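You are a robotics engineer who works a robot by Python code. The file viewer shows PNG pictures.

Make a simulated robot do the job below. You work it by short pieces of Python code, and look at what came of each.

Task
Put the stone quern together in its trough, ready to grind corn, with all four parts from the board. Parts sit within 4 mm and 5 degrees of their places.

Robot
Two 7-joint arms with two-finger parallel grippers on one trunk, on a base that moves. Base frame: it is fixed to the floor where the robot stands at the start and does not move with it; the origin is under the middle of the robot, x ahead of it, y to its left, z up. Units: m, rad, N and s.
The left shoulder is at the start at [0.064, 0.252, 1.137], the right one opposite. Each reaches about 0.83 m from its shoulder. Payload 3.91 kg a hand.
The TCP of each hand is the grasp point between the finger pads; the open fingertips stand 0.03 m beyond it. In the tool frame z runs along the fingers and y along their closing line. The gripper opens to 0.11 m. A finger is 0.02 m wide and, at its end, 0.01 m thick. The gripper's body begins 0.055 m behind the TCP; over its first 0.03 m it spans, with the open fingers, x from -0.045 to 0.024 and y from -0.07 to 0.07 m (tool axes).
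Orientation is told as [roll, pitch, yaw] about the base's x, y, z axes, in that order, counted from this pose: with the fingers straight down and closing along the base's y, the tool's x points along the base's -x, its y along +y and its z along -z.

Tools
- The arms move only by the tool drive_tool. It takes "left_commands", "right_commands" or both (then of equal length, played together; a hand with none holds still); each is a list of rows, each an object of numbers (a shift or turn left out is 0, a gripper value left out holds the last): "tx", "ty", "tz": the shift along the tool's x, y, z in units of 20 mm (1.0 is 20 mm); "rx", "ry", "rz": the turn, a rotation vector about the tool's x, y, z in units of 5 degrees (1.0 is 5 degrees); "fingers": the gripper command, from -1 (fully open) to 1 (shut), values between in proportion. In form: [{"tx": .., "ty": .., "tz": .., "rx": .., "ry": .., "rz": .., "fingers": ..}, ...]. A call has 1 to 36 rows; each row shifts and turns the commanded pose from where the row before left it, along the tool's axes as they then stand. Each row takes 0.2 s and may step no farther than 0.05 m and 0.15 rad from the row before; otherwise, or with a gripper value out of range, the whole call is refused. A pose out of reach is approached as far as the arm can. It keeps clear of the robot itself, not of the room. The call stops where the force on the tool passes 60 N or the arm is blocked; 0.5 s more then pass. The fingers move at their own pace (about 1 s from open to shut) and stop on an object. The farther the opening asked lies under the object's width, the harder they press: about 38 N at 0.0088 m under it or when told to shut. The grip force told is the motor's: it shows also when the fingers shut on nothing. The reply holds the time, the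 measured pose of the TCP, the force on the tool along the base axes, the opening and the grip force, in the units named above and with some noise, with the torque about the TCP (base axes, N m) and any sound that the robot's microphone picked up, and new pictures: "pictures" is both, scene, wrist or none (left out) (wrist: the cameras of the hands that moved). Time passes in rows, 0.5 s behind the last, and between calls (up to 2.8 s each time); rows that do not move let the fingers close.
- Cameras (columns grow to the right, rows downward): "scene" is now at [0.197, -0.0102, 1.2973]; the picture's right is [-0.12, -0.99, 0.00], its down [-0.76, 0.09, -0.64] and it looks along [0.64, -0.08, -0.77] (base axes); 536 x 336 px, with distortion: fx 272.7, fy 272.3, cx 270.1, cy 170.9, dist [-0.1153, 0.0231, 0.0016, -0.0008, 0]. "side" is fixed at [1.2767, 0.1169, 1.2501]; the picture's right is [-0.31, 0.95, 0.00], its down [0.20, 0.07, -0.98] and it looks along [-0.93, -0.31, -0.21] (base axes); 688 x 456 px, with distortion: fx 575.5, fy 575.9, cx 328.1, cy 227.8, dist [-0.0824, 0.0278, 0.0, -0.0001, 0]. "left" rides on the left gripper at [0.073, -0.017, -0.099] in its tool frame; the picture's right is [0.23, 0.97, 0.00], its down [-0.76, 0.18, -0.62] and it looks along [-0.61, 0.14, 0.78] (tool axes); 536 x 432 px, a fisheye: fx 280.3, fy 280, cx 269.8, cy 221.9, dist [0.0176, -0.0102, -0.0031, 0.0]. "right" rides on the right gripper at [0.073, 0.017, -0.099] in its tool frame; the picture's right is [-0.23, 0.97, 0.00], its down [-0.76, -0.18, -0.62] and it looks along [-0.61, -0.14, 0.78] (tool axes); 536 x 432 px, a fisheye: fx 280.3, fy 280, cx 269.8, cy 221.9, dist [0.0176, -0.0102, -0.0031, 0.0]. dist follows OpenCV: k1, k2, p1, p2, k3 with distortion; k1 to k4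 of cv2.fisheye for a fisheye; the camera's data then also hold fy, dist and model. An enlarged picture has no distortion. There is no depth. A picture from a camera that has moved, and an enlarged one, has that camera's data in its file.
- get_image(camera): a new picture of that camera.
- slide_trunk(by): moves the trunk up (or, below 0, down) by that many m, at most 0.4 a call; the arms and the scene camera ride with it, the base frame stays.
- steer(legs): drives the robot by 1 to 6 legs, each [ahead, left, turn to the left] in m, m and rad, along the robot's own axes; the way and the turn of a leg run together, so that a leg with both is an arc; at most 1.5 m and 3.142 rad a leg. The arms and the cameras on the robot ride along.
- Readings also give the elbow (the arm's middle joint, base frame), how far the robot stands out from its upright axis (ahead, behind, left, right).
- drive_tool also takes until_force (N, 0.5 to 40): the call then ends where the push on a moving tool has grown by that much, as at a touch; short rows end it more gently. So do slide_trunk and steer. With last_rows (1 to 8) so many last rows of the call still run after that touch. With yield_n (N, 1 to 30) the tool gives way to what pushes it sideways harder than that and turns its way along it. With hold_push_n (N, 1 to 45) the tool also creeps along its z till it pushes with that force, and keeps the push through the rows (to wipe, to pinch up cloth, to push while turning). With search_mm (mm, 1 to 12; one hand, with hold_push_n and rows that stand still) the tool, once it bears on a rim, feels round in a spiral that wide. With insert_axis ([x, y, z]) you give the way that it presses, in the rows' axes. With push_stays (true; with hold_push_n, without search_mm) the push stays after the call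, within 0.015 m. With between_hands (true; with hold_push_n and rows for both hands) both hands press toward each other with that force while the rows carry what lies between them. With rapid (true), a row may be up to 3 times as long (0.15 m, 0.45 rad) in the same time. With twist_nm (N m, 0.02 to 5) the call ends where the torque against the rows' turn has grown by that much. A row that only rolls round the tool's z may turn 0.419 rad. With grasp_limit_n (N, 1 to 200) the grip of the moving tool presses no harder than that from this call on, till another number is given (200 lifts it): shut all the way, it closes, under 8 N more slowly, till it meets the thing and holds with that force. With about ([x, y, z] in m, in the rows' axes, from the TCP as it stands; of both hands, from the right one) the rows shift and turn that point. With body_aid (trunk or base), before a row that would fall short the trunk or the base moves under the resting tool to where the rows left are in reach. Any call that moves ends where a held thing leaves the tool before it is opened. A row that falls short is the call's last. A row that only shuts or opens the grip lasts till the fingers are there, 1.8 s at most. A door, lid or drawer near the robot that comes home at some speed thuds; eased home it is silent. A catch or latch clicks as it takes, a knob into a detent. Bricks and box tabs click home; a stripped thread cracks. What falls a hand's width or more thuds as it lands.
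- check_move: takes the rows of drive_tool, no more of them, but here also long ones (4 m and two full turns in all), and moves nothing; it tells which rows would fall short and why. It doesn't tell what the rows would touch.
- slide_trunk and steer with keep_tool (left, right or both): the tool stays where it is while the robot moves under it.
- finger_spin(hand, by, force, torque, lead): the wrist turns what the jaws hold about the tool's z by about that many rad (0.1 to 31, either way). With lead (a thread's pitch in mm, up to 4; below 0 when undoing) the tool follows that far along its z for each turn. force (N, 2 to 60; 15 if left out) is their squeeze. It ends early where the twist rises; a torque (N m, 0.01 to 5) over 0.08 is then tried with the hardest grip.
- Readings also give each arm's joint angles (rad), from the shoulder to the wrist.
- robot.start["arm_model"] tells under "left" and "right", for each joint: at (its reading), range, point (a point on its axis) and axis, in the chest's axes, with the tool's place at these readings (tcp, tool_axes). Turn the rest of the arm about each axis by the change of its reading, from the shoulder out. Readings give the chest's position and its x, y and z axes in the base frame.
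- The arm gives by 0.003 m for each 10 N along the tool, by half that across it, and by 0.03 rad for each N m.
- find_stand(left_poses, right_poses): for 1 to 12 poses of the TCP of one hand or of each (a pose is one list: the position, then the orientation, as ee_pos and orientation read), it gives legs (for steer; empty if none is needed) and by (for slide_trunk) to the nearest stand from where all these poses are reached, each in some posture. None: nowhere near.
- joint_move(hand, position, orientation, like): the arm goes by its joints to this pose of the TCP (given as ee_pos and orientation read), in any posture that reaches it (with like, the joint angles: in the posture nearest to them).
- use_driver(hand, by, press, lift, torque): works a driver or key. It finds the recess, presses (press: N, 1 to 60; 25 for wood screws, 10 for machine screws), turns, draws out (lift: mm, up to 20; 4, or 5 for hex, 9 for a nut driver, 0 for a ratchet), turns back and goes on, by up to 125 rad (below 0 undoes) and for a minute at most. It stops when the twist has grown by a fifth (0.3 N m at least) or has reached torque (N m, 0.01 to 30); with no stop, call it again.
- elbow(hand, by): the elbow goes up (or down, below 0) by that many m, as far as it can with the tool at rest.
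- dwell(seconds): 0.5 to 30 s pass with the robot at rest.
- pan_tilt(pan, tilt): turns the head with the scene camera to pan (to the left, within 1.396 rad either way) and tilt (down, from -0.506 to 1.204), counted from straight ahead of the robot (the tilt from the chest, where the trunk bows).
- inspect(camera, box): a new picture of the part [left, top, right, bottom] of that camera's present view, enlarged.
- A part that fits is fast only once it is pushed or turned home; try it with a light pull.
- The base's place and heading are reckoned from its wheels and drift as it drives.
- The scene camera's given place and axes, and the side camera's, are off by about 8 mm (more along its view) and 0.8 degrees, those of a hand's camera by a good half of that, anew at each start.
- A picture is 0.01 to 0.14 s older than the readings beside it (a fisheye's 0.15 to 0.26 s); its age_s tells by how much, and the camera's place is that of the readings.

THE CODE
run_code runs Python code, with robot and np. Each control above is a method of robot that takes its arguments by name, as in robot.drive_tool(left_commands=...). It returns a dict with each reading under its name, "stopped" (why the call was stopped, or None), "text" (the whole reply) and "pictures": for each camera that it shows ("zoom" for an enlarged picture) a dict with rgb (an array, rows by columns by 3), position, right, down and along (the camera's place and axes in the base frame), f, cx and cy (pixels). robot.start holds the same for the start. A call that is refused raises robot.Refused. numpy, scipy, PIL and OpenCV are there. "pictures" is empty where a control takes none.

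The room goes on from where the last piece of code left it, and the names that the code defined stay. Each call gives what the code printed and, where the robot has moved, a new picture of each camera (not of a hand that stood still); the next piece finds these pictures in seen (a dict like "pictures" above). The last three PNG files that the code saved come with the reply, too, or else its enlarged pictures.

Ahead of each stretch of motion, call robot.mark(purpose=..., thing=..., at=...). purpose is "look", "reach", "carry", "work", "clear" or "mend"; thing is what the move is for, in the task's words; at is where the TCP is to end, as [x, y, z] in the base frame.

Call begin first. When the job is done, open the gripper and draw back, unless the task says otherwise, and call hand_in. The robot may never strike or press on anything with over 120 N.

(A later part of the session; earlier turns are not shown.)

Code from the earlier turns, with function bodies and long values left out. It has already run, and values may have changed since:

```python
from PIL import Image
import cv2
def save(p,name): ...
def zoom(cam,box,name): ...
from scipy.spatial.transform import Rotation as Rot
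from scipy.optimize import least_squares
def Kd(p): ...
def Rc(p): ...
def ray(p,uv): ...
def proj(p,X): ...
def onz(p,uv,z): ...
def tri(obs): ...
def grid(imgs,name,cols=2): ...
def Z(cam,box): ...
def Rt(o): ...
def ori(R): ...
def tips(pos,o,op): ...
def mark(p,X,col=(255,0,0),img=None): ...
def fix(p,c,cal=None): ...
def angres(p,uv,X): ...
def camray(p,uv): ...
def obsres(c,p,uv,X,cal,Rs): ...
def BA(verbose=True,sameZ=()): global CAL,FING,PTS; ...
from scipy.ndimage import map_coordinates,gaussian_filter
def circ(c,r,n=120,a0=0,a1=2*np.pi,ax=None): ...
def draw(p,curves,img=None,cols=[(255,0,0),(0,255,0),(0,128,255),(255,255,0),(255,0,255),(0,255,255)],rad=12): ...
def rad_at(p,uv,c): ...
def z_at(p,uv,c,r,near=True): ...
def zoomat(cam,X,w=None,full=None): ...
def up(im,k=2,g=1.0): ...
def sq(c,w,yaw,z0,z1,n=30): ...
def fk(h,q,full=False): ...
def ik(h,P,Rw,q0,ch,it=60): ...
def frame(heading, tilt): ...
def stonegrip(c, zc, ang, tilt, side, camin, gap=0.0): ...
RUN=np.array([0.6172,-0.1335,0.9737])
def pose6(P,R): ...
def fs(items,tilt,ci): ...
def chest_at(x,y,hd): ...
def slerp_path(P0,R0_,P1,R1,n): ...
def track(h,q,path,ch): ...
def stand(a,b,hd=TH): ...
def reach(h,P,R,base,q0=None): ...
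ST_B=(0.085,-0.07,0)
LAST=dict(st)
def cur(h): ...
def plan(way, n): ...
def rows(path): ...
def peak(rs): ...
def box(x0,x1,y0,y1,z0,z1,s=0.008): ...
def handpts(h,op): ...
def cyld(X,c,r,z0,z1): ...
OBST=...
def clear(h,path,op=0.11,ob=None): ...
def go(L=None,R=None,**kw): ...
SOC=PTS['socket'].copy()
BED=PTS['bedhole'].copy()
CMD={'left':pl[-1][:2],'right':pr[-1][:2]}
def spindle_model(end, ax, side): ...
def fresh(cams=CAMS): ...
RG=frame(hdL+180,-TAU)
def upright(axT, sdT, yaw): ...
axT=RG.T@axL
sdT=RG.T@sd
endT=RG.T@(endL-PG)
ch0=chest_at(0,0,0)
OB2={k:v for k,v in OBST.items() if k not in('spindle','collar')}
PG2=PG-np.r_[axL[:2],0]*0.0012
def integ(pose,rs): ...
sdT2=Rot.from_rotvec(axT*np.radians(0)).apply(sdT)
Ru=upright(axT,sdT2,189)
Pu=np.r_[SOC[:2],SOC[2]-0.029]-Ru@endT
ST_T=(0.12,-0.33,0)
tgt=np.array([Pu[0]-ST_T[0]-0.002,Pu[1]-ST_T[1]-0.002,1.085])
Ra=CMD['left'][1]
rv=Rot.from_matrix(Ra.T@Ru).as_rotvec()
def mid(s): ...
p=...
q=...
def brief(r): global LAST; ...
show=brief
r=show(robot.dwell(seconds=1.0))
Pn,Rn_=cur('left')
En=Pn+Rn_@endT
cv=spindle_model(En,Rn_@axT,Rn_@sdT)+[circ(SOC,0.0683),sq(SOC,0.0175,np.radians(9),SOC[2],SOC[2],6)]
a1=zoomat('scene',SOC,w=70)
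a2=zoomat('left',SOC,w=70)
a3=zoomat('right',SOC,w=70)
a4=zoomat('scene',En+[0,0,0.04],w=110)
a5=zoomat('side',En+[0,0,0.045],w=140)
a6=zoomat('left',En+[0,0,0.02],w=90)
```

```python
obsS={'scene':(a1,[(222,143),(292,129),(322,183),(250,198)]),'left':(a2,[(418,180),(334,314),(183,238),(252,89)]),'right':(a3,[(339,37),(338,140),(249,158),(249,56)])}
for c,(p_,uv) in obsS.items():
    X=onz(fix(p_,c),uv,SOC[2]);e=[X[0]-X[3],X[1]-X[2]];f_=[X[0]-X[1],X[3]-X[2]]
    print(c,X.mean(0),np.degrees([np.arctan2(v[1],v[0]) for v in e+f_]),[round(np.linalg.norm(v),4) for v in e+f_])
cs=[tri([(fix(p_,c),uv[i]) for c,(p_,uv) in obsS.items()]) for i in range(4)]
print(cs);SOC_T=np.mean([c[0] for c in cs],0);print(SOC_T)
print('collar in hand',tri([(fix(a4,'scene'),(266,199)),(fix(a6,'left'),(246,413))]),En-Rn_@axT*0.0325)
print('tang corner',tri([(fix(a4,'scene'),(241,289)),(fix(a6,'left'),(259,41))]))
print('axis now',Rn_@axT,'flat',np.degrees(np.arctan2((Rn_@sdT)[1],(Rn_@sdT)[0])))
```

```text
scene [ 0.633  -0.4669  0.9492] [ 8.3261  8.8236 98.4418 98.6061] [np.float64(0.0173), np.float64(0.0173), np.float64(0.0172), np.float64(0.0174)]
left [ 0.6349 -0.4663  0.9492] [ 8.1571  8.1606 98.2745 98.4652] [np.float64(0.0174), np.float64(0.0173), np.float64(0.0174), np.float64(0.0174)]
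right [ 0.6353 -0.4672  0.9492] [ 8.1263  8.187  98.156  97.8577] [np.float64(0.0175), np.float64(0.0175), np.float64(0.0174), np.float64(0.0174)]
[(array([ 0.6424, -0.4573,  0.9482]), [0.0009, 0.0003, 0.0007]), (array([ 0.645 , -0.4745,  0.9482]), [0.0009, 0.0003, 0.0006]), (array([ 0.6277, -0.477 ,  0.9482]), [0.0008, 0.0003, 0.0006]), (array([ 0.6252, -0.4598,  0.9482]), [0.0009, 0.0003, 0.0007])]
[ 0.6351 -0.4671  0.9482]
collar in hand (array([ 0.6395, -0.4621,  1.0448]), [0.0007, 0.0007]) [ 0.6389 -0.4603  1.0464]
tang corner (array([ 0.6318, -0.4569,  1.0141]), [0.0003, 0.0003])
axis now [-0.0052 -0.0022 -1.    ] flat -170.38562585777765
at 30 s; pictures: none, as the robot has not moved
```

```python
SOC_T=np.array([0.635,-0.4667,0.9488])
endT2=endT+Rn_.T@np.array([0.0004,-0.0012,0.0005])
Ru=upright(axT,sdT,188.3)
def tcp_for(end): return np.array(end)-Ru@endT2
robot.mark(purpose='carry',thing='spindle',at=tcp_for(SOC_T-[0,0,0.028]).tolist())
P1=tcp_for(SOC_T+[0,0,0.006])
p=plan([(Pn,Rn_,None),(P1,Ru,None)],7)
r=go(rows(p)+[{},{}]);fresh()
Pn,Rn_=cur('left');En=Pn+Rn_@endT2;print('end',En,'target',SOC_T,Rn_@axT,np.degrees(np.arctan2(-(Rn_@sdT)[1],-(Rn_@sdT)[0])))
cv=spindle_model(En,Rn_@axT,Rn_@sdT)[:2]+[sq(SOC_T,0.0174,np.radians(8.2),SOC_T[2],SOC_T[2],6)]
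a1=zoomat('scene',SOC_T+[0,0,0.01],w=60);a2=zoomat('left',SOC_T+[0,0,0.01],w=80);a3=zoomat('right',SOC_T+[0,0,0.01],w=60);a5=zoomat('side',SOC_T+[0,0,0.015],w=80)
grid([draw(fix(a1,'scene'),cv,img=up(a1['rgb'],1,.7),rad=8),draw(fix(a2,'left'),cv,img=up(a2['rgb'],1,.7),rad=8),draw(fix(a3,'right'),cv,img=up(a3['rgb'],1,.7),rad=8),up(a5['rgb'],1,.7)],'g1.png')
```

```text
t: 32.3
left_ee_pos: [0.6293, -0.4467, 1.0238]
left_orientation: [0.004, -0.897, -1.243]
left_wrist_force: [-0.6, 0.1, -2.8]
left_mean force: [-0.25, 0.37, -1.48]
left_moment: [0.02, 0.03, -0.04]
left_opening: 0.0132
left_grasp_force: 38.3
left_joint angles: [1.951, 0.291, -1.466, 1.759, -1.861, 0.791, -2.852]
right_ee_pos: [0.5343, -0.6874, 1.1498]
right_orientation: [-0.001, 0.437, -1.331]
right_wrist_force: [0.1, -0.6, -0.4]
right_mean force: [0.28, -0.57, 0.13]
right_moment: [0.02, -0.01, 0.04]
right_opening: 0.1101
right_grasp_force: 0.0
right_joint angles: [2.351, 1.295, -1.382, 1.815, 2.217, -1.84, 2.077]
robot x, y, heading: [0.13, -0.3323, 0.017]
chest position: [0.1741, -0.3292, 1.1492]
end [ 0.6361 -0.466   0.9548] target [ 0.635  -0.4667  0.9488] [ 0.0021  0.0015 -1.    ] 8.476615009297639
at 32 s; pictures: scene, left, side, g1.png
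```

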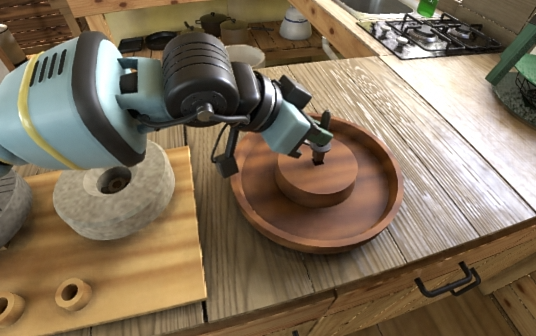

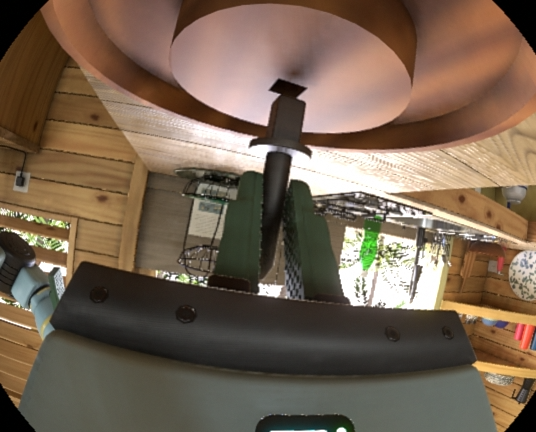

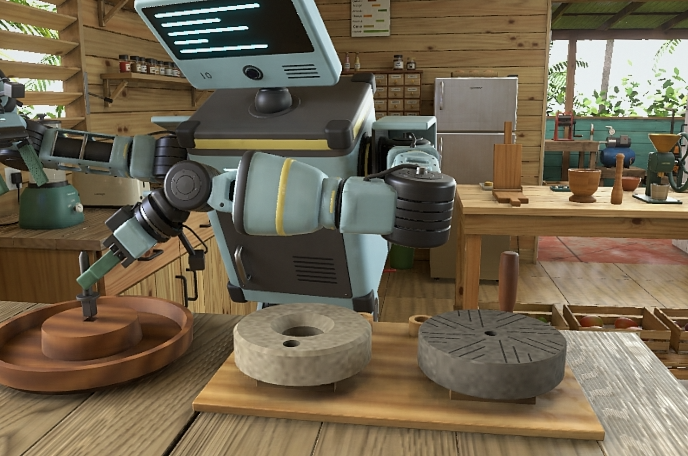

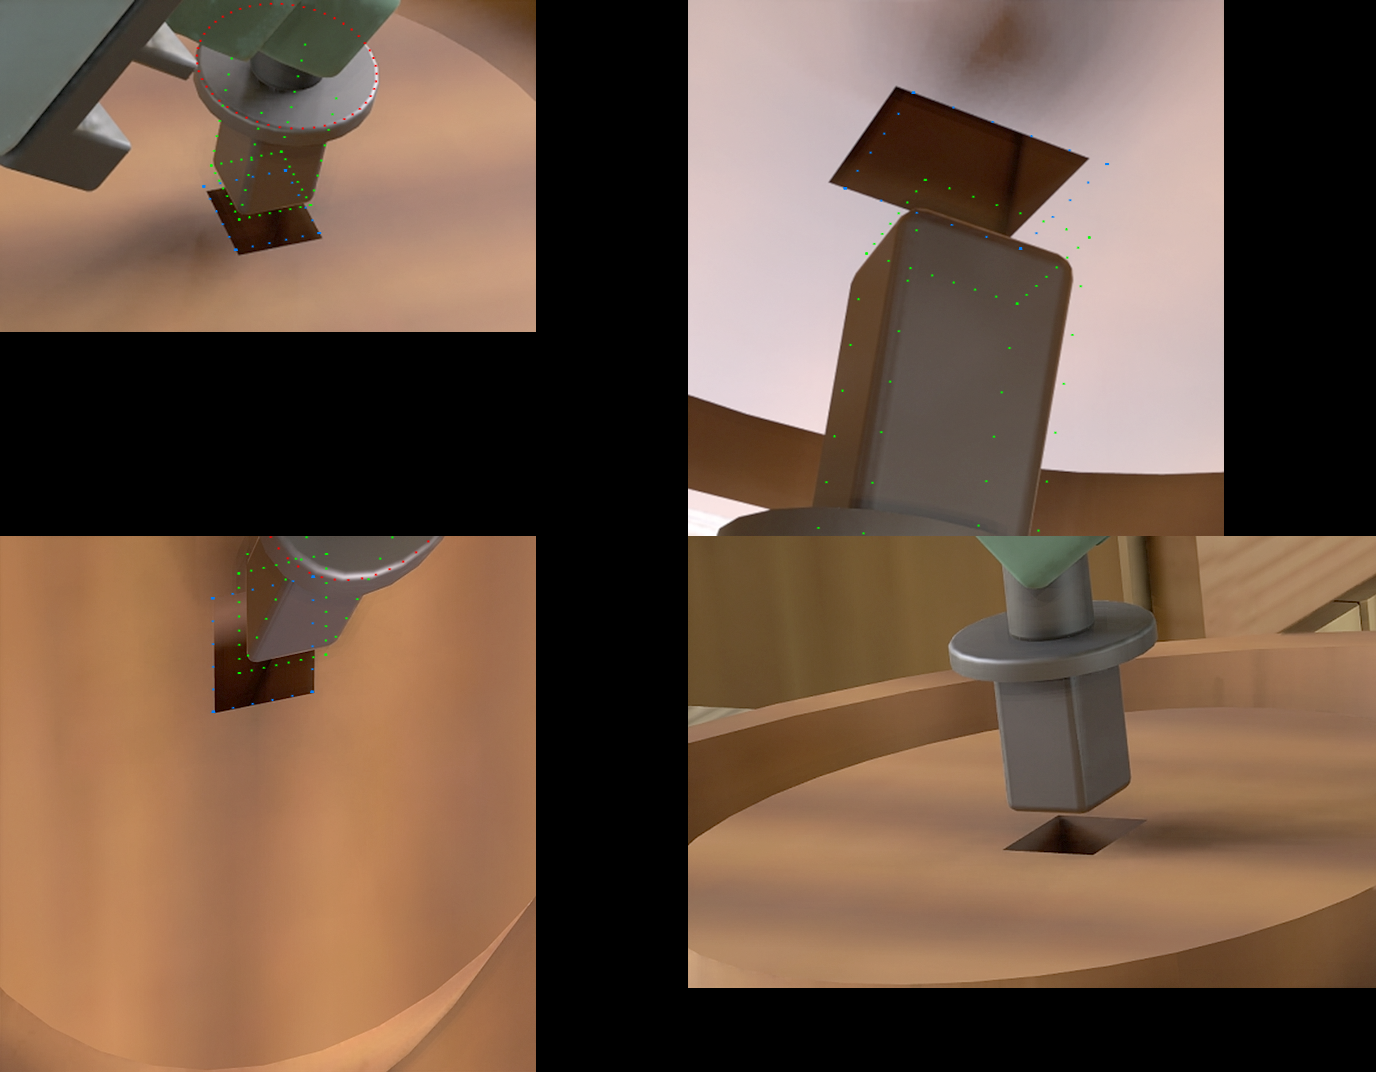

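```python
d=np.array([-0.0011,-0.0004,0])
path=[(Pn,Rn_,None),(Pn+d+[0,0,-0.003],Rn_,None)]+[(Pn+d+[0,0,-z],Rn_,None) for z in(0.006,0.009,0.013,0.018,0.023,0.028,0.032,0.035,0.037,0.039,0.041)]
r=go(rows(path),until_force=10);fresh()
Pn,Rn_=cur('left');En=Pn+Rn_@endT2;print('end',En,'target',SOC_T)
a1=zoomat('scene',SOC_T+[0,0,0.01],w=70);a2=zoomat('left',SOC_T+[0,0,0.01],w=100);a5=zoomat('side',SOC_T+[0,0,0.025],w=115)
grid([up(a1['rgb'],1,.7),up(a2['rgb'],1,.7),up(a5['rgb'],1,.7)],'g1.png')
```

```text
t: 35.4
left_ee_pos: [0.6259, -0.4493, 0.9888]
left_orientation: [0.005, -0.906, -1.246]
left_wrist_force: [0.2, 0.0, 0.5]
left_moment: [0.03, -0.04, 0.02]
left_opening: 0.0132
left_grasp_force: 38.1
left_joint angles: [1.887, 0.293, -1.501, 1.765, -1.95, 0.745, -2.831]
right_ee_pos: [0.5341, -0.6874, 1.1498]
right_orientation: [-0.001, 0.437, -1.331]
right_wrist_force: [0.2, -0.1, 0.0]
right_moment: [-0.03, 0.0, 0.0]
right_opening: 0.1101
right_grasp_force: 0.0
right_joint angles: [2.351, 1.295, -1.382, 1.815, 2.217, -1.84, 2.077]
robot x, y, heading: [0.13, -0.3323, 0.017]
chest position: [0.1739, -0.3291, 1.1492]
stopped in row 12 (left hand): the force on the tool changed by as much as was asked; the commanded pose now lies on the row's line, as far along as the tool got
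end [ 0.6329 -0.4692  0.92  ] target [ 0.635  -0.4667  0.9488]
at 35 s; pictures: scene, left, side, g1.png
```

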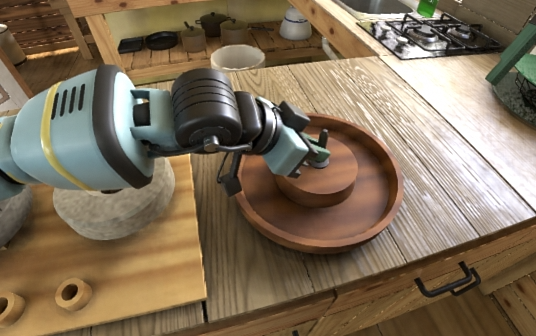

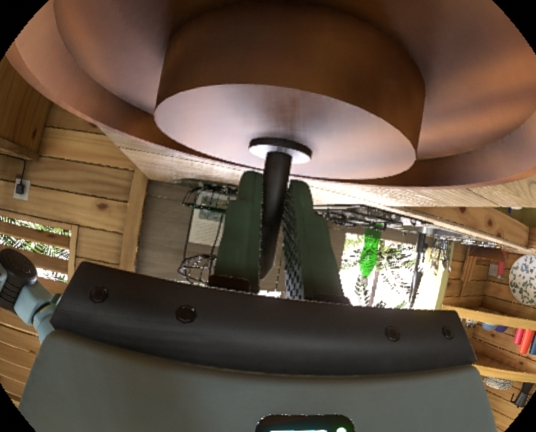

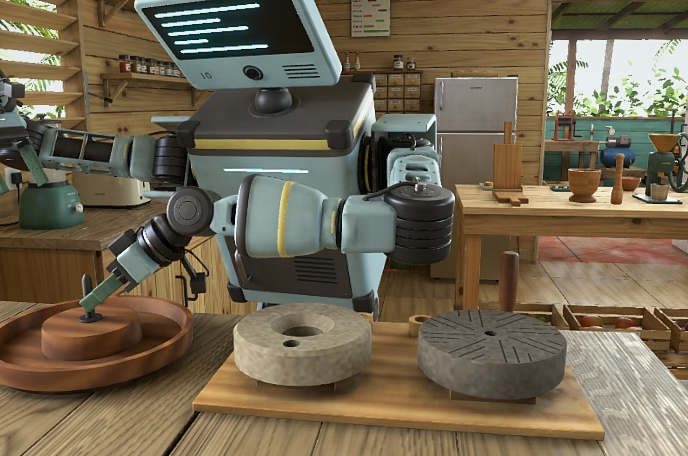

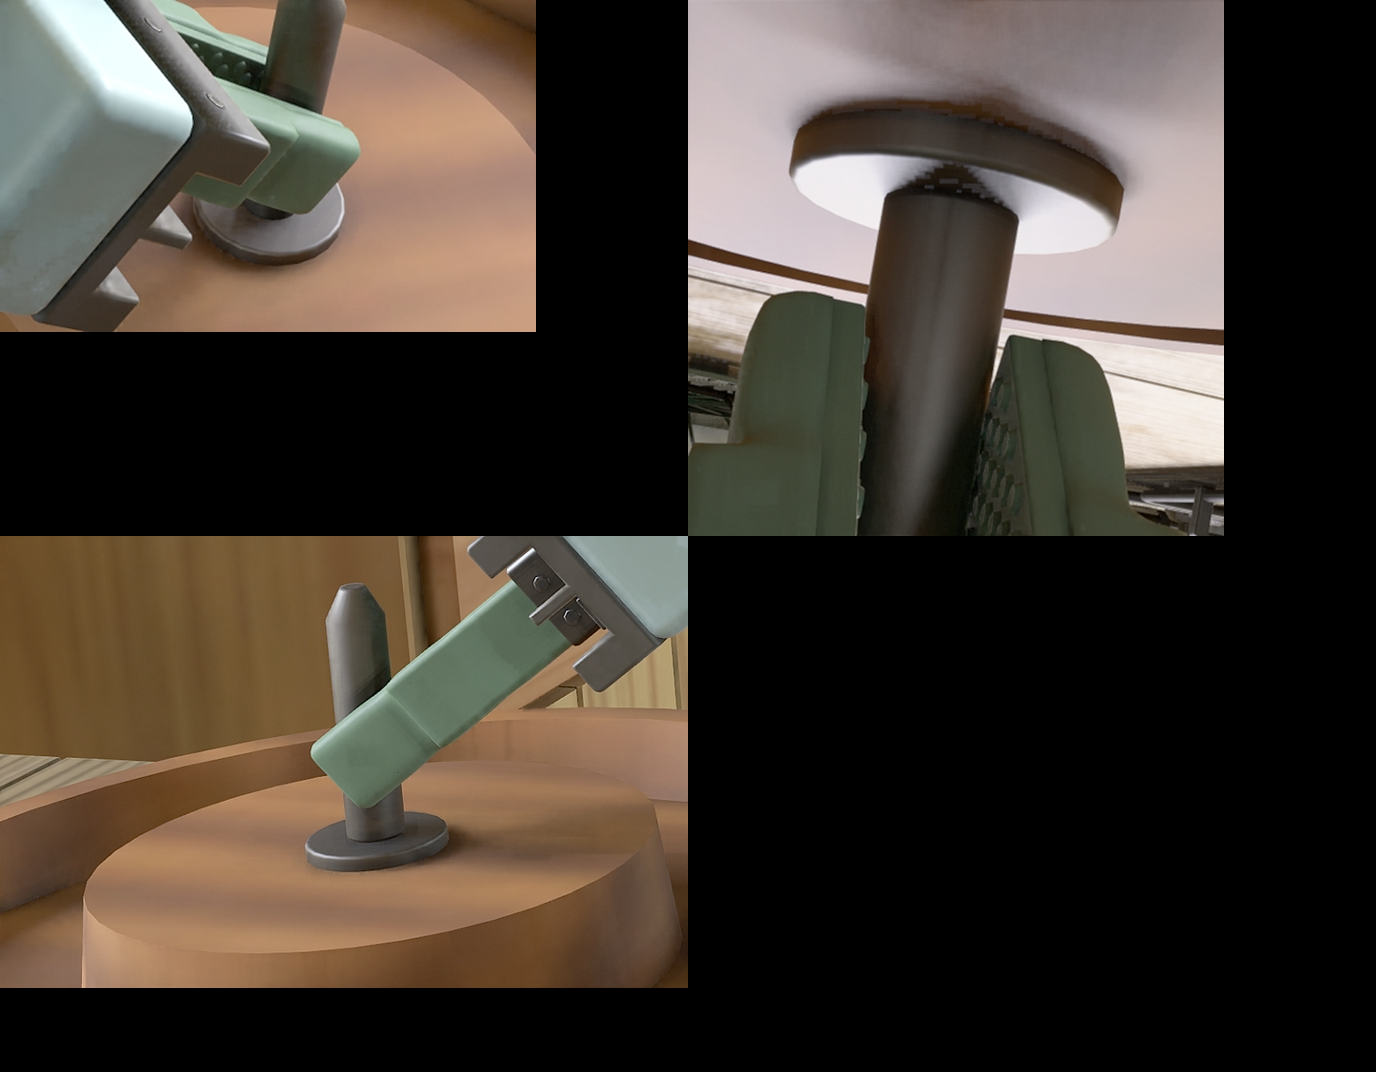

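```python
def basepose():
    x,y,h=LAST['robot x, y, heading'];return np.array([x,y,0.]),Rot.from_euler('z',h).as_matrix(),h
def torel(P,R):
    o,Rz,_=basepose();return Rz.T@(P-o),Rz.T@R
def fromrel(P,R):
    o,Rz,_=basepose();return o+Rz@P,Rz@R
ANG=13;TILT=25
DR=np.array([0.0045,-0.0018,0])
BEDrel=BED+DR-np.array([ST_B[0],ST_B[1],0])
gl=fromrel(*stonegrip(BEDrel,1.045,ANG,TILT,'left',True,gap=0.02));gr=fromrel(*stonegrip(BEDrel,1.045,ANG,TILT,'right',True,gap=0.02))
PRn,RRn=cur('right')
Pb=Pn-Rn_[:,2]*0.045+[0,0,0.03]
rv=Rot.from_matrix(Rn_.T@gl[1]).as_rotvec();print(rv,np.linalg.norm(rv))
def midl(s): return Rn_@Rot.from_rotvec(rv*s).as_matrix()
pa=plan([(Pn,Rn_,0.05),(Pb,Rn_,0.09)],4)
pl=plan([(Pb,Rn_,0.09),(np.array([0.61,-0.34,1.10]),midl(0.2),0.11),(np.array([0.61,-0.2,1.11]),midl(0.6),0.11),(*gl,0.11)],30)
pr=[(PRn,RRn,0.11)]*6+plan([(PRn,RRn,0.11),(np.array([0.62,-0.48,1.13]),gr[1],0.11),(*gr,0.11)],24)
OB3=dict(OB2);OB3['spindle']=(SOC_T,0.007,0.9,1.02)
print(peak(rows(pl)),peak(rows(pr)),clear('left',pa,ob=OB3),clear('left',pl,ob=OB3),clear('right',pr,ob=OB3))
from scipy.spatial import cKDTree
def handgap(pl,pr):
    XL=np.r_[handpts('left',0.11)];XR=np.r_[handpts('right',0.11)]
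    return round(min(cKDTree(a[0]+XL[::3]@a[1].T).query(b[0]+XR[::3]@b[1].T)[0].min() for a,b in zip(pl,pr)),3)
print('hands',handgap(pl,pr))
Lrows=[{'fingers':0.3},{'fingers':0.1}]+rows(pa)+rows(pl);Rrows=[{}]*6+rows(pr);print(len(Lrows),len(Rrows))
print(robot.check_move(left_commands=Lrows,right_commands=Rrows)['text'])
```

```text
[-0.7155  0.0849 -2.9915] 3.0770811843303885
(np.float64(0.0165), np.float64(0.14)) (np.float64(0.0253), np.float64(0.0)) {'pedf': 0.014, 'troughf': 0.027, 'spindlef': 0.015, 'pedb': 0.056, 'troughb': 0.027, 'spindleb': 0.046} {'spindlef': 0.045} {}
hands 0.115
36 36
every row is in reach
at 35 s; pictures: scene, side
```

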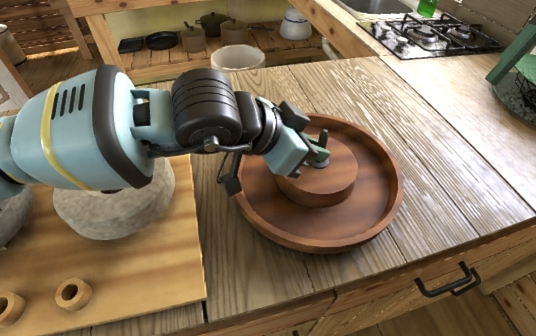

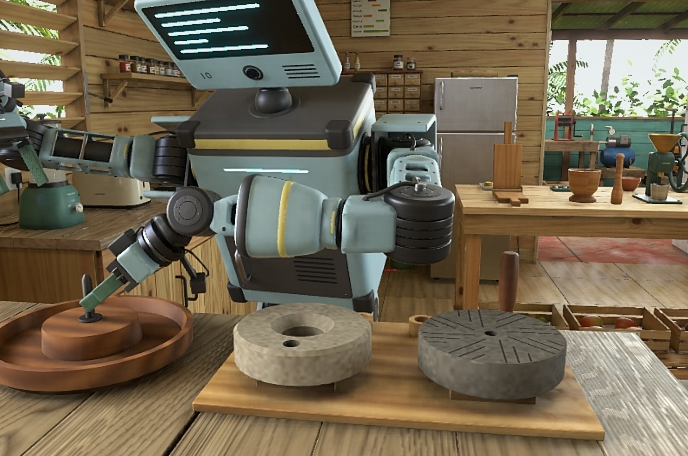

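```python
robot.mark(purpose='clear',thing='spindle',at=Pb.tolist())
r=go([{'fingers':0.1}]+rows(pa))
if not r['stopped']:
    robot.mark(purpose='reach',thing='bed stone',at=stonegrip(BED+DR,0.95,ANG,TILT,'left',True)[0].tolist())
    r=go(rows(pl),rows(pr))
    if not r['stopped']:
        o,Rz,h=basepose();dl=Rz.T@(np.array([ST_B[0],ST_B[1],0])-o)
        r=show(robot.steer(legs=[[float(dl[0]),float(dl[1]),float(-h)]]))
        r=show(robot.dwell(seconds=0.7));fresh()
```

```text
t: 37.0
left_ee_pos: [0.6174, -0.4148, 1.0465]
left_orientation: [-0.001, -0.894, -1.239]
left_wrist_force: [-0.2, 0.2, 0.1]
left_moment: [0.02, -0.03, -0.02]
left_opening: 0.0902
left_grasp_force: 0.2
left_joint angles: [1.981, 0.386, -1.429, 1.864, -1.817, 0.831, -2.843]
right_ee_pos: [0.5341, -0.6872, 1.1499]
right_orientation: [-0.001, 0.437, -1.331]
right_wrist_force: [-0.6, 0.4, -0.2]
right_moment: [-0.01, 0.01, -0.01]
right_opening: 0.1101
right_grasp_force: 0.0
right_joint angles: [2.349, 1.295, -1.382, 1.815, 2.217, -1.84, 2.077]
robot x, y, heading: [0.13, -0.3323, 0.017]
chest position: [0.1739, -0.329, 1.1492]
t: 43.4
left_ee_pos: [0.6036, -0.0435, 1.0691]
left_orientation: [0.0, 0.428, 1.814]
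left_wrist_force: [-0.4, 0.3, -0.1]
left_moment: [0.02, -0.05, -0.01]
left_opening: 0.1099
left_grasp_force: 0.1
left_joint angles: [2.065, 1.134, -1.288, 1.892, -1.232, 1.496, -0.539]
right_ee_pos: [0.6588, -0.2591, 1.0677]
right_orientation: [-0.002, 0.436, -1.333]
right_wrist_force: [-0.2, -0.2, -0.3]
right_moment: [-0.03, -0.01, 0.03]
right_opening: 0.1101
right_grasp_force: 0.1
right_joint angles: [2.213, 0.162, -1.529, 1.276, 1.993, -1.347, 2.457]
robot x, y, heading: [0.13, -0.3323, 0.017]
chest position: [0.1746, -0.33, 1.148]
t: 46.4
left_ee_pos: [0.5659, 0.2089, 1.0705]
left_orientation: [0.001, 0.428, 1.799]
left_wrist_force: [-0.2, -0.3, 0.2]
left_moment: [-0.01, 0.01, 0.01]
left_opening: 0.1099
left_grasp_force: 0.1
left_joint angles: [2.065, 1.134, -1.286, 1.892, -1.232, 1.496, -0.541]
right_ee_pos: [0.6177, -0.0081, 1.0685]
right_orientation: [0.001, 0.437, -1.348]
right_wrist_force: [-0.3, 0.2, 0.5]
right_moment: [0.01, 0.0, 0.0]
right_opening: 0.1101
right_grasp_force: 0.1
right_joint angles: [2.213, 0.162, -1.527, 1.276, 1.993, -1.347, 2.457]
robot x, y, heading: [0.0867, -0.0702, 0.002]
chest position: [0.1337, -0.0702, 1.1477]
t: 47.1
left_ee_pos: [0.5671, 0.2102, 1.0703]
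left_orientation: [-0.001, 0.428, 1.799]
left_wrist_force: [-0.3, 0.2, 0.5]
left_mean force: [0.24, -0.26, -0.07]
left_moment: [0.0, -0.03, 0.0]
left_opening: 0.1099
left_grasp_force: 0.1
left_joint angles: [2.065, 1.134, -1.288, 1.892, -1.232, 1.496, -0.541]
right_ee_pos: [0.6179, -0.0058, 1.0689]
right_orientation: [-0.001, 0.436, -1.349]
right_wrist_force: [0.7, 0.3, -0.3]
right_mean force: [0.18, -0.09, 0.0]
right_moment: [0.0, -0.01, -0.01]
right_opening: 0.1101
right_grasp_force: 0.0
right_joint angles: [2.213, 0.162, -1.527, 1.276, 1.993, -1.347, 2.457]
robot x, y, heading: [0.0867, -0.0698, 0.002]
chest position: [0.1332, -0.0685, 1.148]
at 47 s; pictures: scene, right, left, side
```

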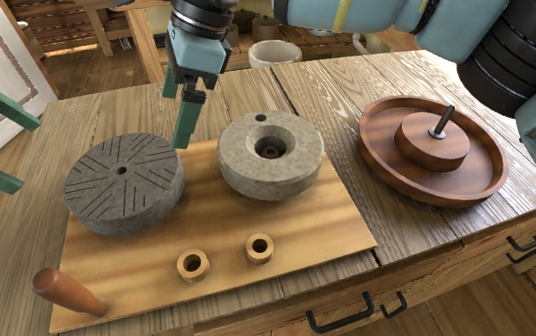

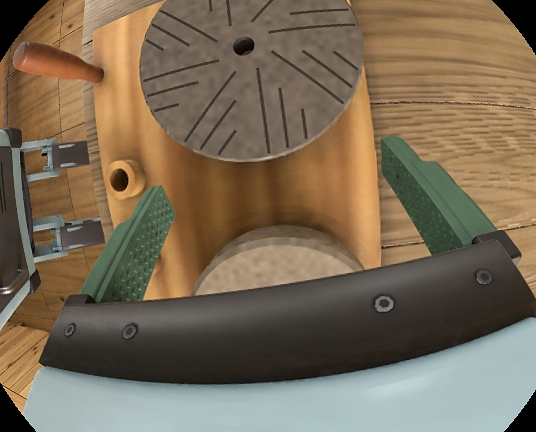

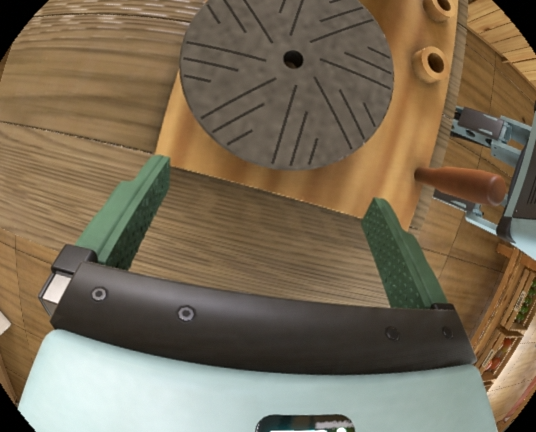

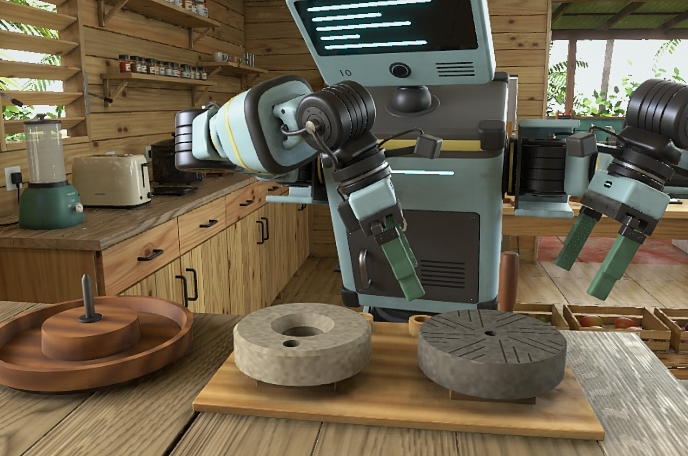

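```python
def edgefit(p,c,r,band=6,ax=None,sign=0,n=90,sig=1.0,free_r=True,iters=3):
    # fits a level circle (x,y,r) at height c[2] to picture edges
    g=gaussian_filter(p['rgb'].astype(float),(sig,sig,0));H,W=g.shape[:2];c=np.array(c,float)
    for it in range(iters):
        U=proj(p,circ(c,r,n));N=proj(p,circ(c,r*1.01,n))-U;T=np.roll(U,-1,0)-np.roll(U,1,0);Nn=np.c_[T[:,1],-T[:,0]];Nn*=np.sign((Nn*N).sum(1))[:,None]/np.linalg.norm(Nn,axis=1)[:,None]
        b=max(2.5,band/(1+it));s=np.arange(-b,b+.01,0.25);pts=[]
        for u,nn in zip(U,Nn):
            Q=u+s[:,None]*nn
            if Q.min()<2 or Q[:,0].max()>W-3 or Q[:,1].max()>H-3: continue
            v=np.stack([map_coordinates(g[...,k],[Q[:,1],Q[:,0]],order=1) for k in range(3)],1);d=np.gradient(v,axis=0)
            m=np.linalg.norm(d,axis=1) if sign==0 else sign*d.sum(1)
            j=np.argmax(m)
            if 0<j<len(s)-1 and m[j]>0.4: pts.append(Q[j])
        X=onz(p,np.array(pts),c[2])
        f=least_squares(lambda x:np.linalg.norm(X[:,:2]-x[:2],axis=1)-(x[2] if free_r else r),[c[0],c[1],r],loss='cauchy',f_scale=0.0002,x_scale=0.001)
        c[:2]=f.x[:2];r=f.x[2] if free_r else r
    return c,r,float(np.mean(abs(f.fun)<0.0004)),len(pts)
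def darkhole(p,z,r):
    g=cv2.GaussianBlur(p['rgb'],(0,0),2).astype(float).sum(2);H,W=g.shape
    sub=g[H//4:3*H//4,W//4:3*W//4];y,x=np.unravel_index(np.argmin(cv2.GaussianBlur(sub,(0,0),8)),sub.shape)
    return onz(p,(x+W//4,y+H//4),z)
res={}
ims=[]
for c in('left','right','scene'):
    zz=zoomat(c,BED+[0.002,0,0],w=70);q=fix(zz,c);c0=darkhole(q,BED[2],0.008);fit=edgefit(q,c0,0.008,band=18,sign=1);res[c]=(q,fit);print(c,fit)
    ims.append(draw(q,[circ(fit[0],fit[1],30)],rad=10))
print(tri([(q,proj(q,f[0])) for q,f in res.values()]))
zz=zoomat('scene',SOC_T+[0,0,0.03],w=90);q=fix(zz,'scene');ims.append(draw(q,[circ(SOC_T+[0,0,0.0035],0.0165,30),circ(SOC_T+[0,0,0.07],0.003,10)]))
grid(ims,'g1.png')
```

```text
left (array([0.5841, 0.1044, 0.9745]), np.float64(0.00902843331548695), 0.7916666666666666, 24)
right (array([0.589 , 0.098 , 0.9745]), np.float64(0.008267603756871921), 0.7105263157894737, 38)
scene (array([0.5875, 0.1008, 0.9745]), np.float64(0.008129361493668738), 0.8777777777777778, 90)
(array([0.587 , 0.1014, 0.9718]), [0.0035, 0.0025, 0.0023])
at 47 s; pictures: g1.png
```

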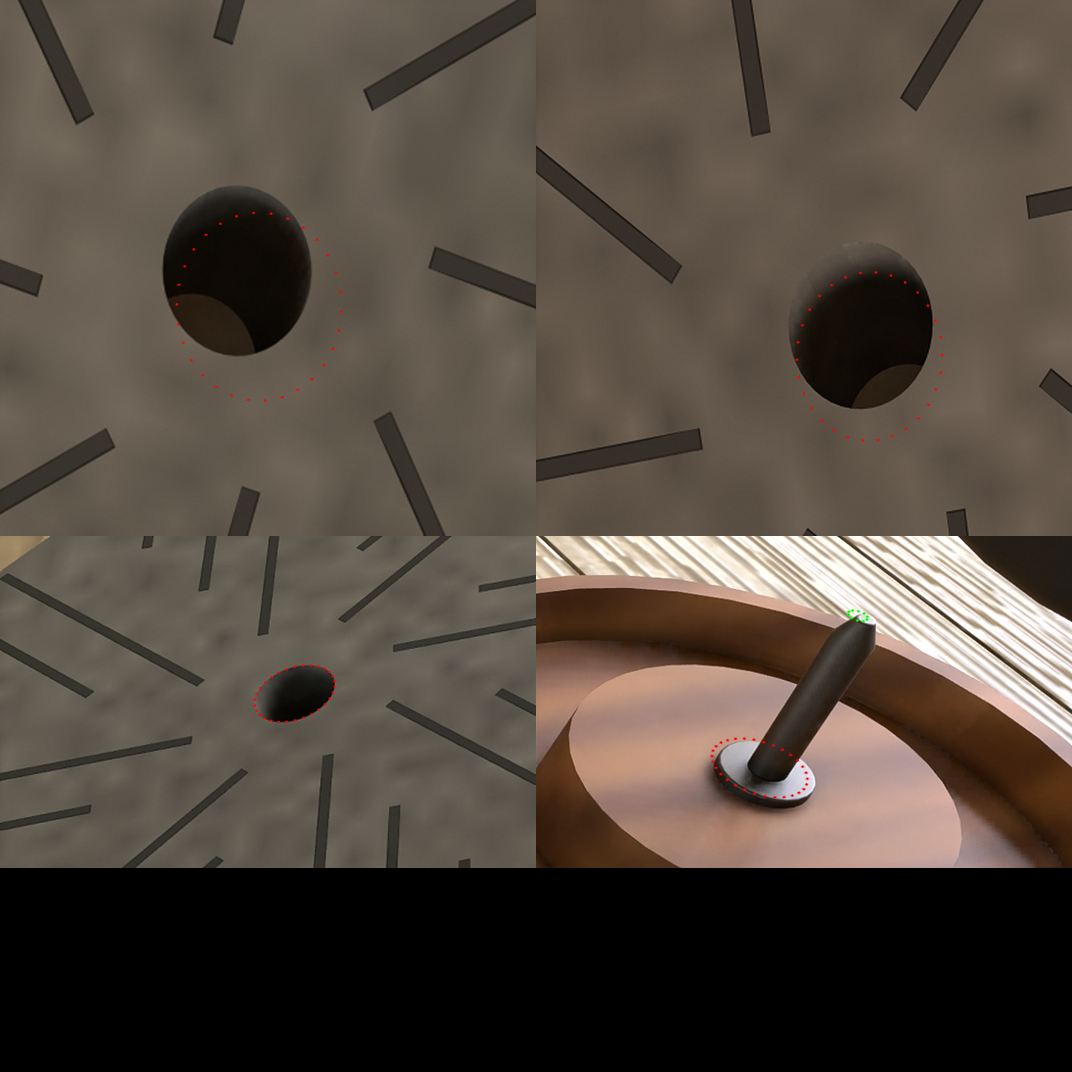

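```python
ob=[(res['left'][0],(237,270.5)),(res['right'][0],(325,325)),(res['scene'][0],proj(res['scene'][0],res['scene'][1][0]))]
print([onz(q,u,BED[2]) for q,u in ob],tri(ob))
BED_B=np.mean([onz(q,u,BED[2]) for q,u in ob[:2]],0);print(BED_B)
G={h:stonegrip(BED_B,0.950,ANG,TILT,h,True,gap=0.003) for h in('left','right')}
paths={}
for h in G:
    P_,R_=cur(h);m=stonegrip(BED_B,0.975,ANG,TILT,h,True,gap=0.014)
    paths[h]=plan([(P_,R_,None),(*m,None),(*G[h],None)],9)
OB4={'bed':(BED_B,0.09,0.9,0.9745),'run':(RUN+BED_B-BED,0.09,0.9,0.975),'handle':(PTS['htop']+BED_B-BED,0.015,0.9,1.032)}
print(clear('left',paths['left'],ob=OB4),clear('right',paths['right'],ob=OB4))
print(robot.check_move(left_commands=rows(paths['left']),right_commands=rows(paths['right']))['text'])
r=go(rows(paths['left'])+[{},{}],rows(paths['right'])+[{},{}]);print(G['left'][0],G['right'][0])
```

```text
[array([0.5878, 0.1023, 0.9745]), array([0.5882, 0.1012, 0.9745]), array([0.5875, 0.1008, 0.9745])] (array([0.588 , 0.1016, 0.9735]), [0.0004, 0.0001, 0.0004])
[0.588  0.1017 0.9745]
{'bedf': 0.002, 'bedb': 0.056} {'bedf': 0.002, 'runf': 0.041, 'bedb': 0.056, 'runb': 0.029}
every row is in reach
t: 49.3
left_ee_pos: [0.5665, 0.1928, 0.9722]
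left_orientation: [0.002, 0.436, 1.8]
left_wrist_force: [-0.1, -0.2, 0.1]
left_mean force: [-0.16, -0.09, 0.22]
left_moment: [-0.02, -0.03, 0.01]
left_opening: 0.1099
left_grasp_force: 0.0
left_joint angles: [1.866, 1.14, -1.356, 1.955, -1.381, 1.285, -0.559]
right_ee_pos: [0.6089, 0.0099, 0.972]
right_orientation: [-0.001, 0.436, -1.349]
right_wrist_force: [-0.2, 0.6, 0.1]
right_mean force: [0.25, 0.22, 0.01]
right_moment: [-0.03, 0.02, -0.02]
right_opening: 0.1101
right_grasp_force: 0.1
right_joint angles: [2.063, 0.15, -1.607, 1.337, 1.873, -1.194, 2.477]
robot x, y, heading: [0.0866, -0.0698, 0.002]
chest position: [0.1332, -0.0686, 1.1498]
[0.5666 0.1943 0.9727] [0.6094 0.0092 0.9727]
at 49 s; pictures: scene, right, left, side
```

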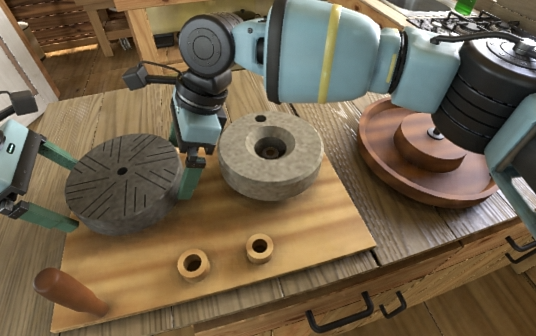

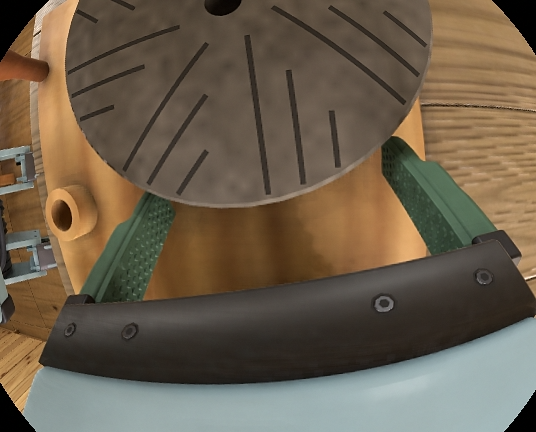

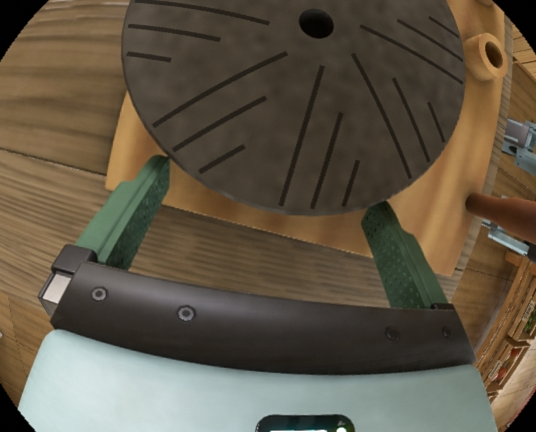

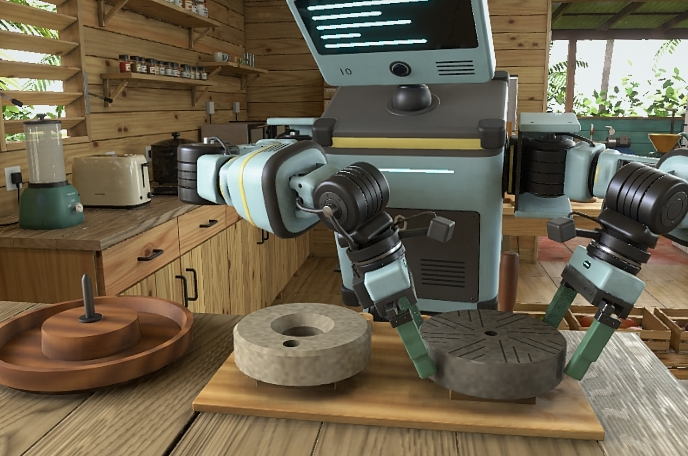

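```python
def aboutpt():
    PLn,_=cur('left');PRn,RRn=cur('right');c=(PLn+PRn)/2-[0,0,0.02]
    return [float(v) for v in RRn.T@(c-PRn)]
robot.mark(purpose='carry',thing='bed stone',at=(SOC_T+[0,0,0.045]).tolist())
r=go([{}]*8,[{}]*8,between_hands=True,hold_push_n=36,about=aboutpt())
```

```text
t: 51.2
left_ee_pos: [0.5686, 0.1867, 0.9737]
left_orientation: [0.004, 0.396, 1.804]
left_wrist_force: [-7.0, 36.5, 3.3]
left_mean force: [-5.09, 25.09, 1.66]
left_moment: [0.8, 0.16, -0.13]
left_opening: 0.11
left_grasp_force: 0.2
left_joint angles: [1.878, 1.105, -1.358, 1.95, -1.412, 1.319, -0.515]
right_ee_pos: [0.6065, 0.0135, 0.972]
right_orientation: [-0.006, 0.392, -1.344]
right_wrist_force: [-1.3, -38.7, 2.7]
right_mean force: [-0.72, -27.38, 2.3]
right_moment: [-0.8, -0.14, 0.43]
right_opening: 0.1102
right_grasp_force: 0.0
right_joint angles: [2.073, 0.113, -1.614, 1.304, 1.862, -1.23, 2.485]
robot x, y, heading: [0.0866, -0.0698, 0.002]
chest position: [0.1311, -0.0696, 1.1496]
at 51 s; pictures: scene, right, left, side
```

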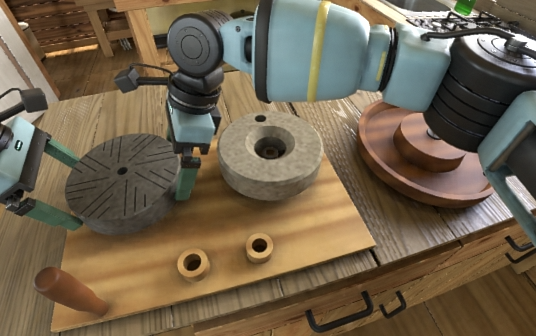

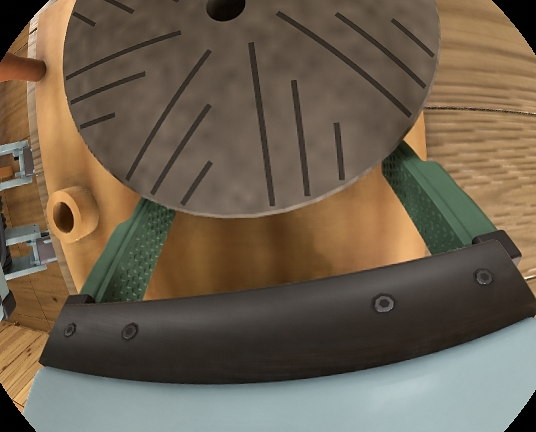

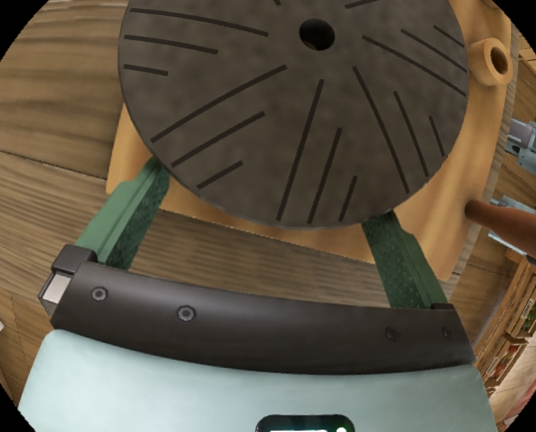

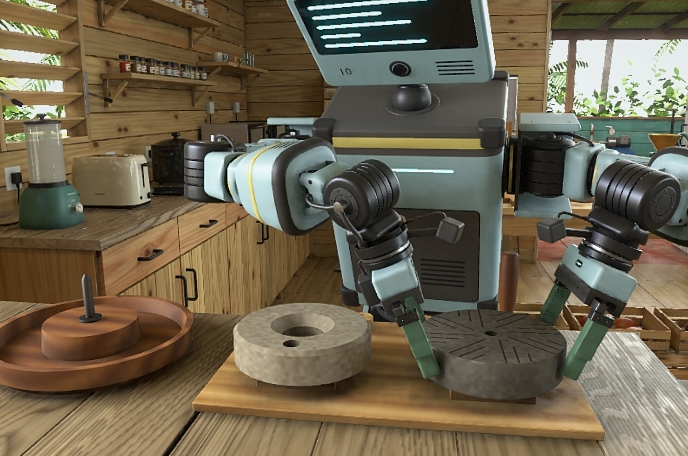

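```python
def both(deltas,Rcmd=None):
    Rcmd=Rcmd or {h:G[h][1] for h in G};o={}
    for h in('left','right'):
        o[h]=[dict(zip(('tx','ty','tz'),map(float,Rcmd[h].T@np.array(d,float)/0.02))) for d in deltas]
    return o['left'],o['right']
def steps(way,n):
    pp=plan([(np.array(w,float),np.eye(3),None) for w in way],n);return list(np.diff([q[0] for q in pp],axis=0))
def tipsnow():
    o={}
    for h in('left','right'):
        P_,R_=cur(h);o[h]=np.array([P_+R_@np.array([0.0096,sy*0.0555,0.0295]) for sy in(-1,1)])
    return o
T0=tipsnow();print(T0)
L_,R_=both(steps([[0,0,0],[0,0,0.022]],8)+[np.zeros(3)]*3)
r=go(L_,R_,between_hands=True,hold_push_n=36,about=aboutpt());fresh()
T1=tipsnow();print(T1)
dz=np.mean([T1[h][:,2].mean()-T0[h][:,2].mean() for h in T1]);print('tips rose',dz)
e1=zoomat('side',BED+[0,0,0.0],w=190);cv=[circ(BED+[0,0,dz],0.0877),circ(BED+[0,0,dz],0.008,20),circ(BED+[0,0,dz-0.044],0.09)]
Image.fromarray(up(draw(fix(e1,'side'),cv,rad=8),1.5)).save('g1.png')
```

```text
{'left': array([[0.6272, 0.1797, 0.95  ],
       [0.5191, 0.1542, 0.9504]]), 'right': array([[0.5477, 0.0205, 0.9487],
       [0.6558, 0.0457, 0.9481]])}
t: 53.6
left_ee_pos: [0.5712, 0.1883, 0.9861]
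left_orientation: [0.01, 0.381, 1.815]
left_wrist_force: [-3.7, 35.6, -13.7]
left_mean force: [-4.41, 36.51, -13.64]
left_moment: [1.14, 0.14, 0.1]
left_opening: 0.11
left_grasp_force: 0.2
left_joint angles: [1.908, 1.093, -1.344, 1.946, -1.398, 1.368, -0.487]
right_ee_pos: [0.6103, 0.0148, 0.9853]
right_orientation: [-0.012, 0.374, -1.339]
right_wrist_force: [3.7, -34.8, -16.0]
right_mean force: [4.35, -36.92, -14.46]
right_moment: [-1.16, -0.16, 0.65]
right_opening: 0.1102
right_grasp_force: 0.5
right_joint angles: [2.096, 0.099, -1.599, 1.285, 1.873, -1.272, 2.482]
robot x, y, heading: [0.0867, -0.0699, 0.002]
chest position: [0.1343, -0.0678, 1.1492]
{'left': array([[0.6296, 0.1822, 0.9618],
       [0.5218, 0.1557, 0.9628]]), 'right': array([[0.5515, 0.0209, 0.962 ],
       [0.6594, 0.0469, 0.9607]])}
tips rose 0.012521519971178674
at 54 s; pictures: scene, right, left, side, g1.png
```

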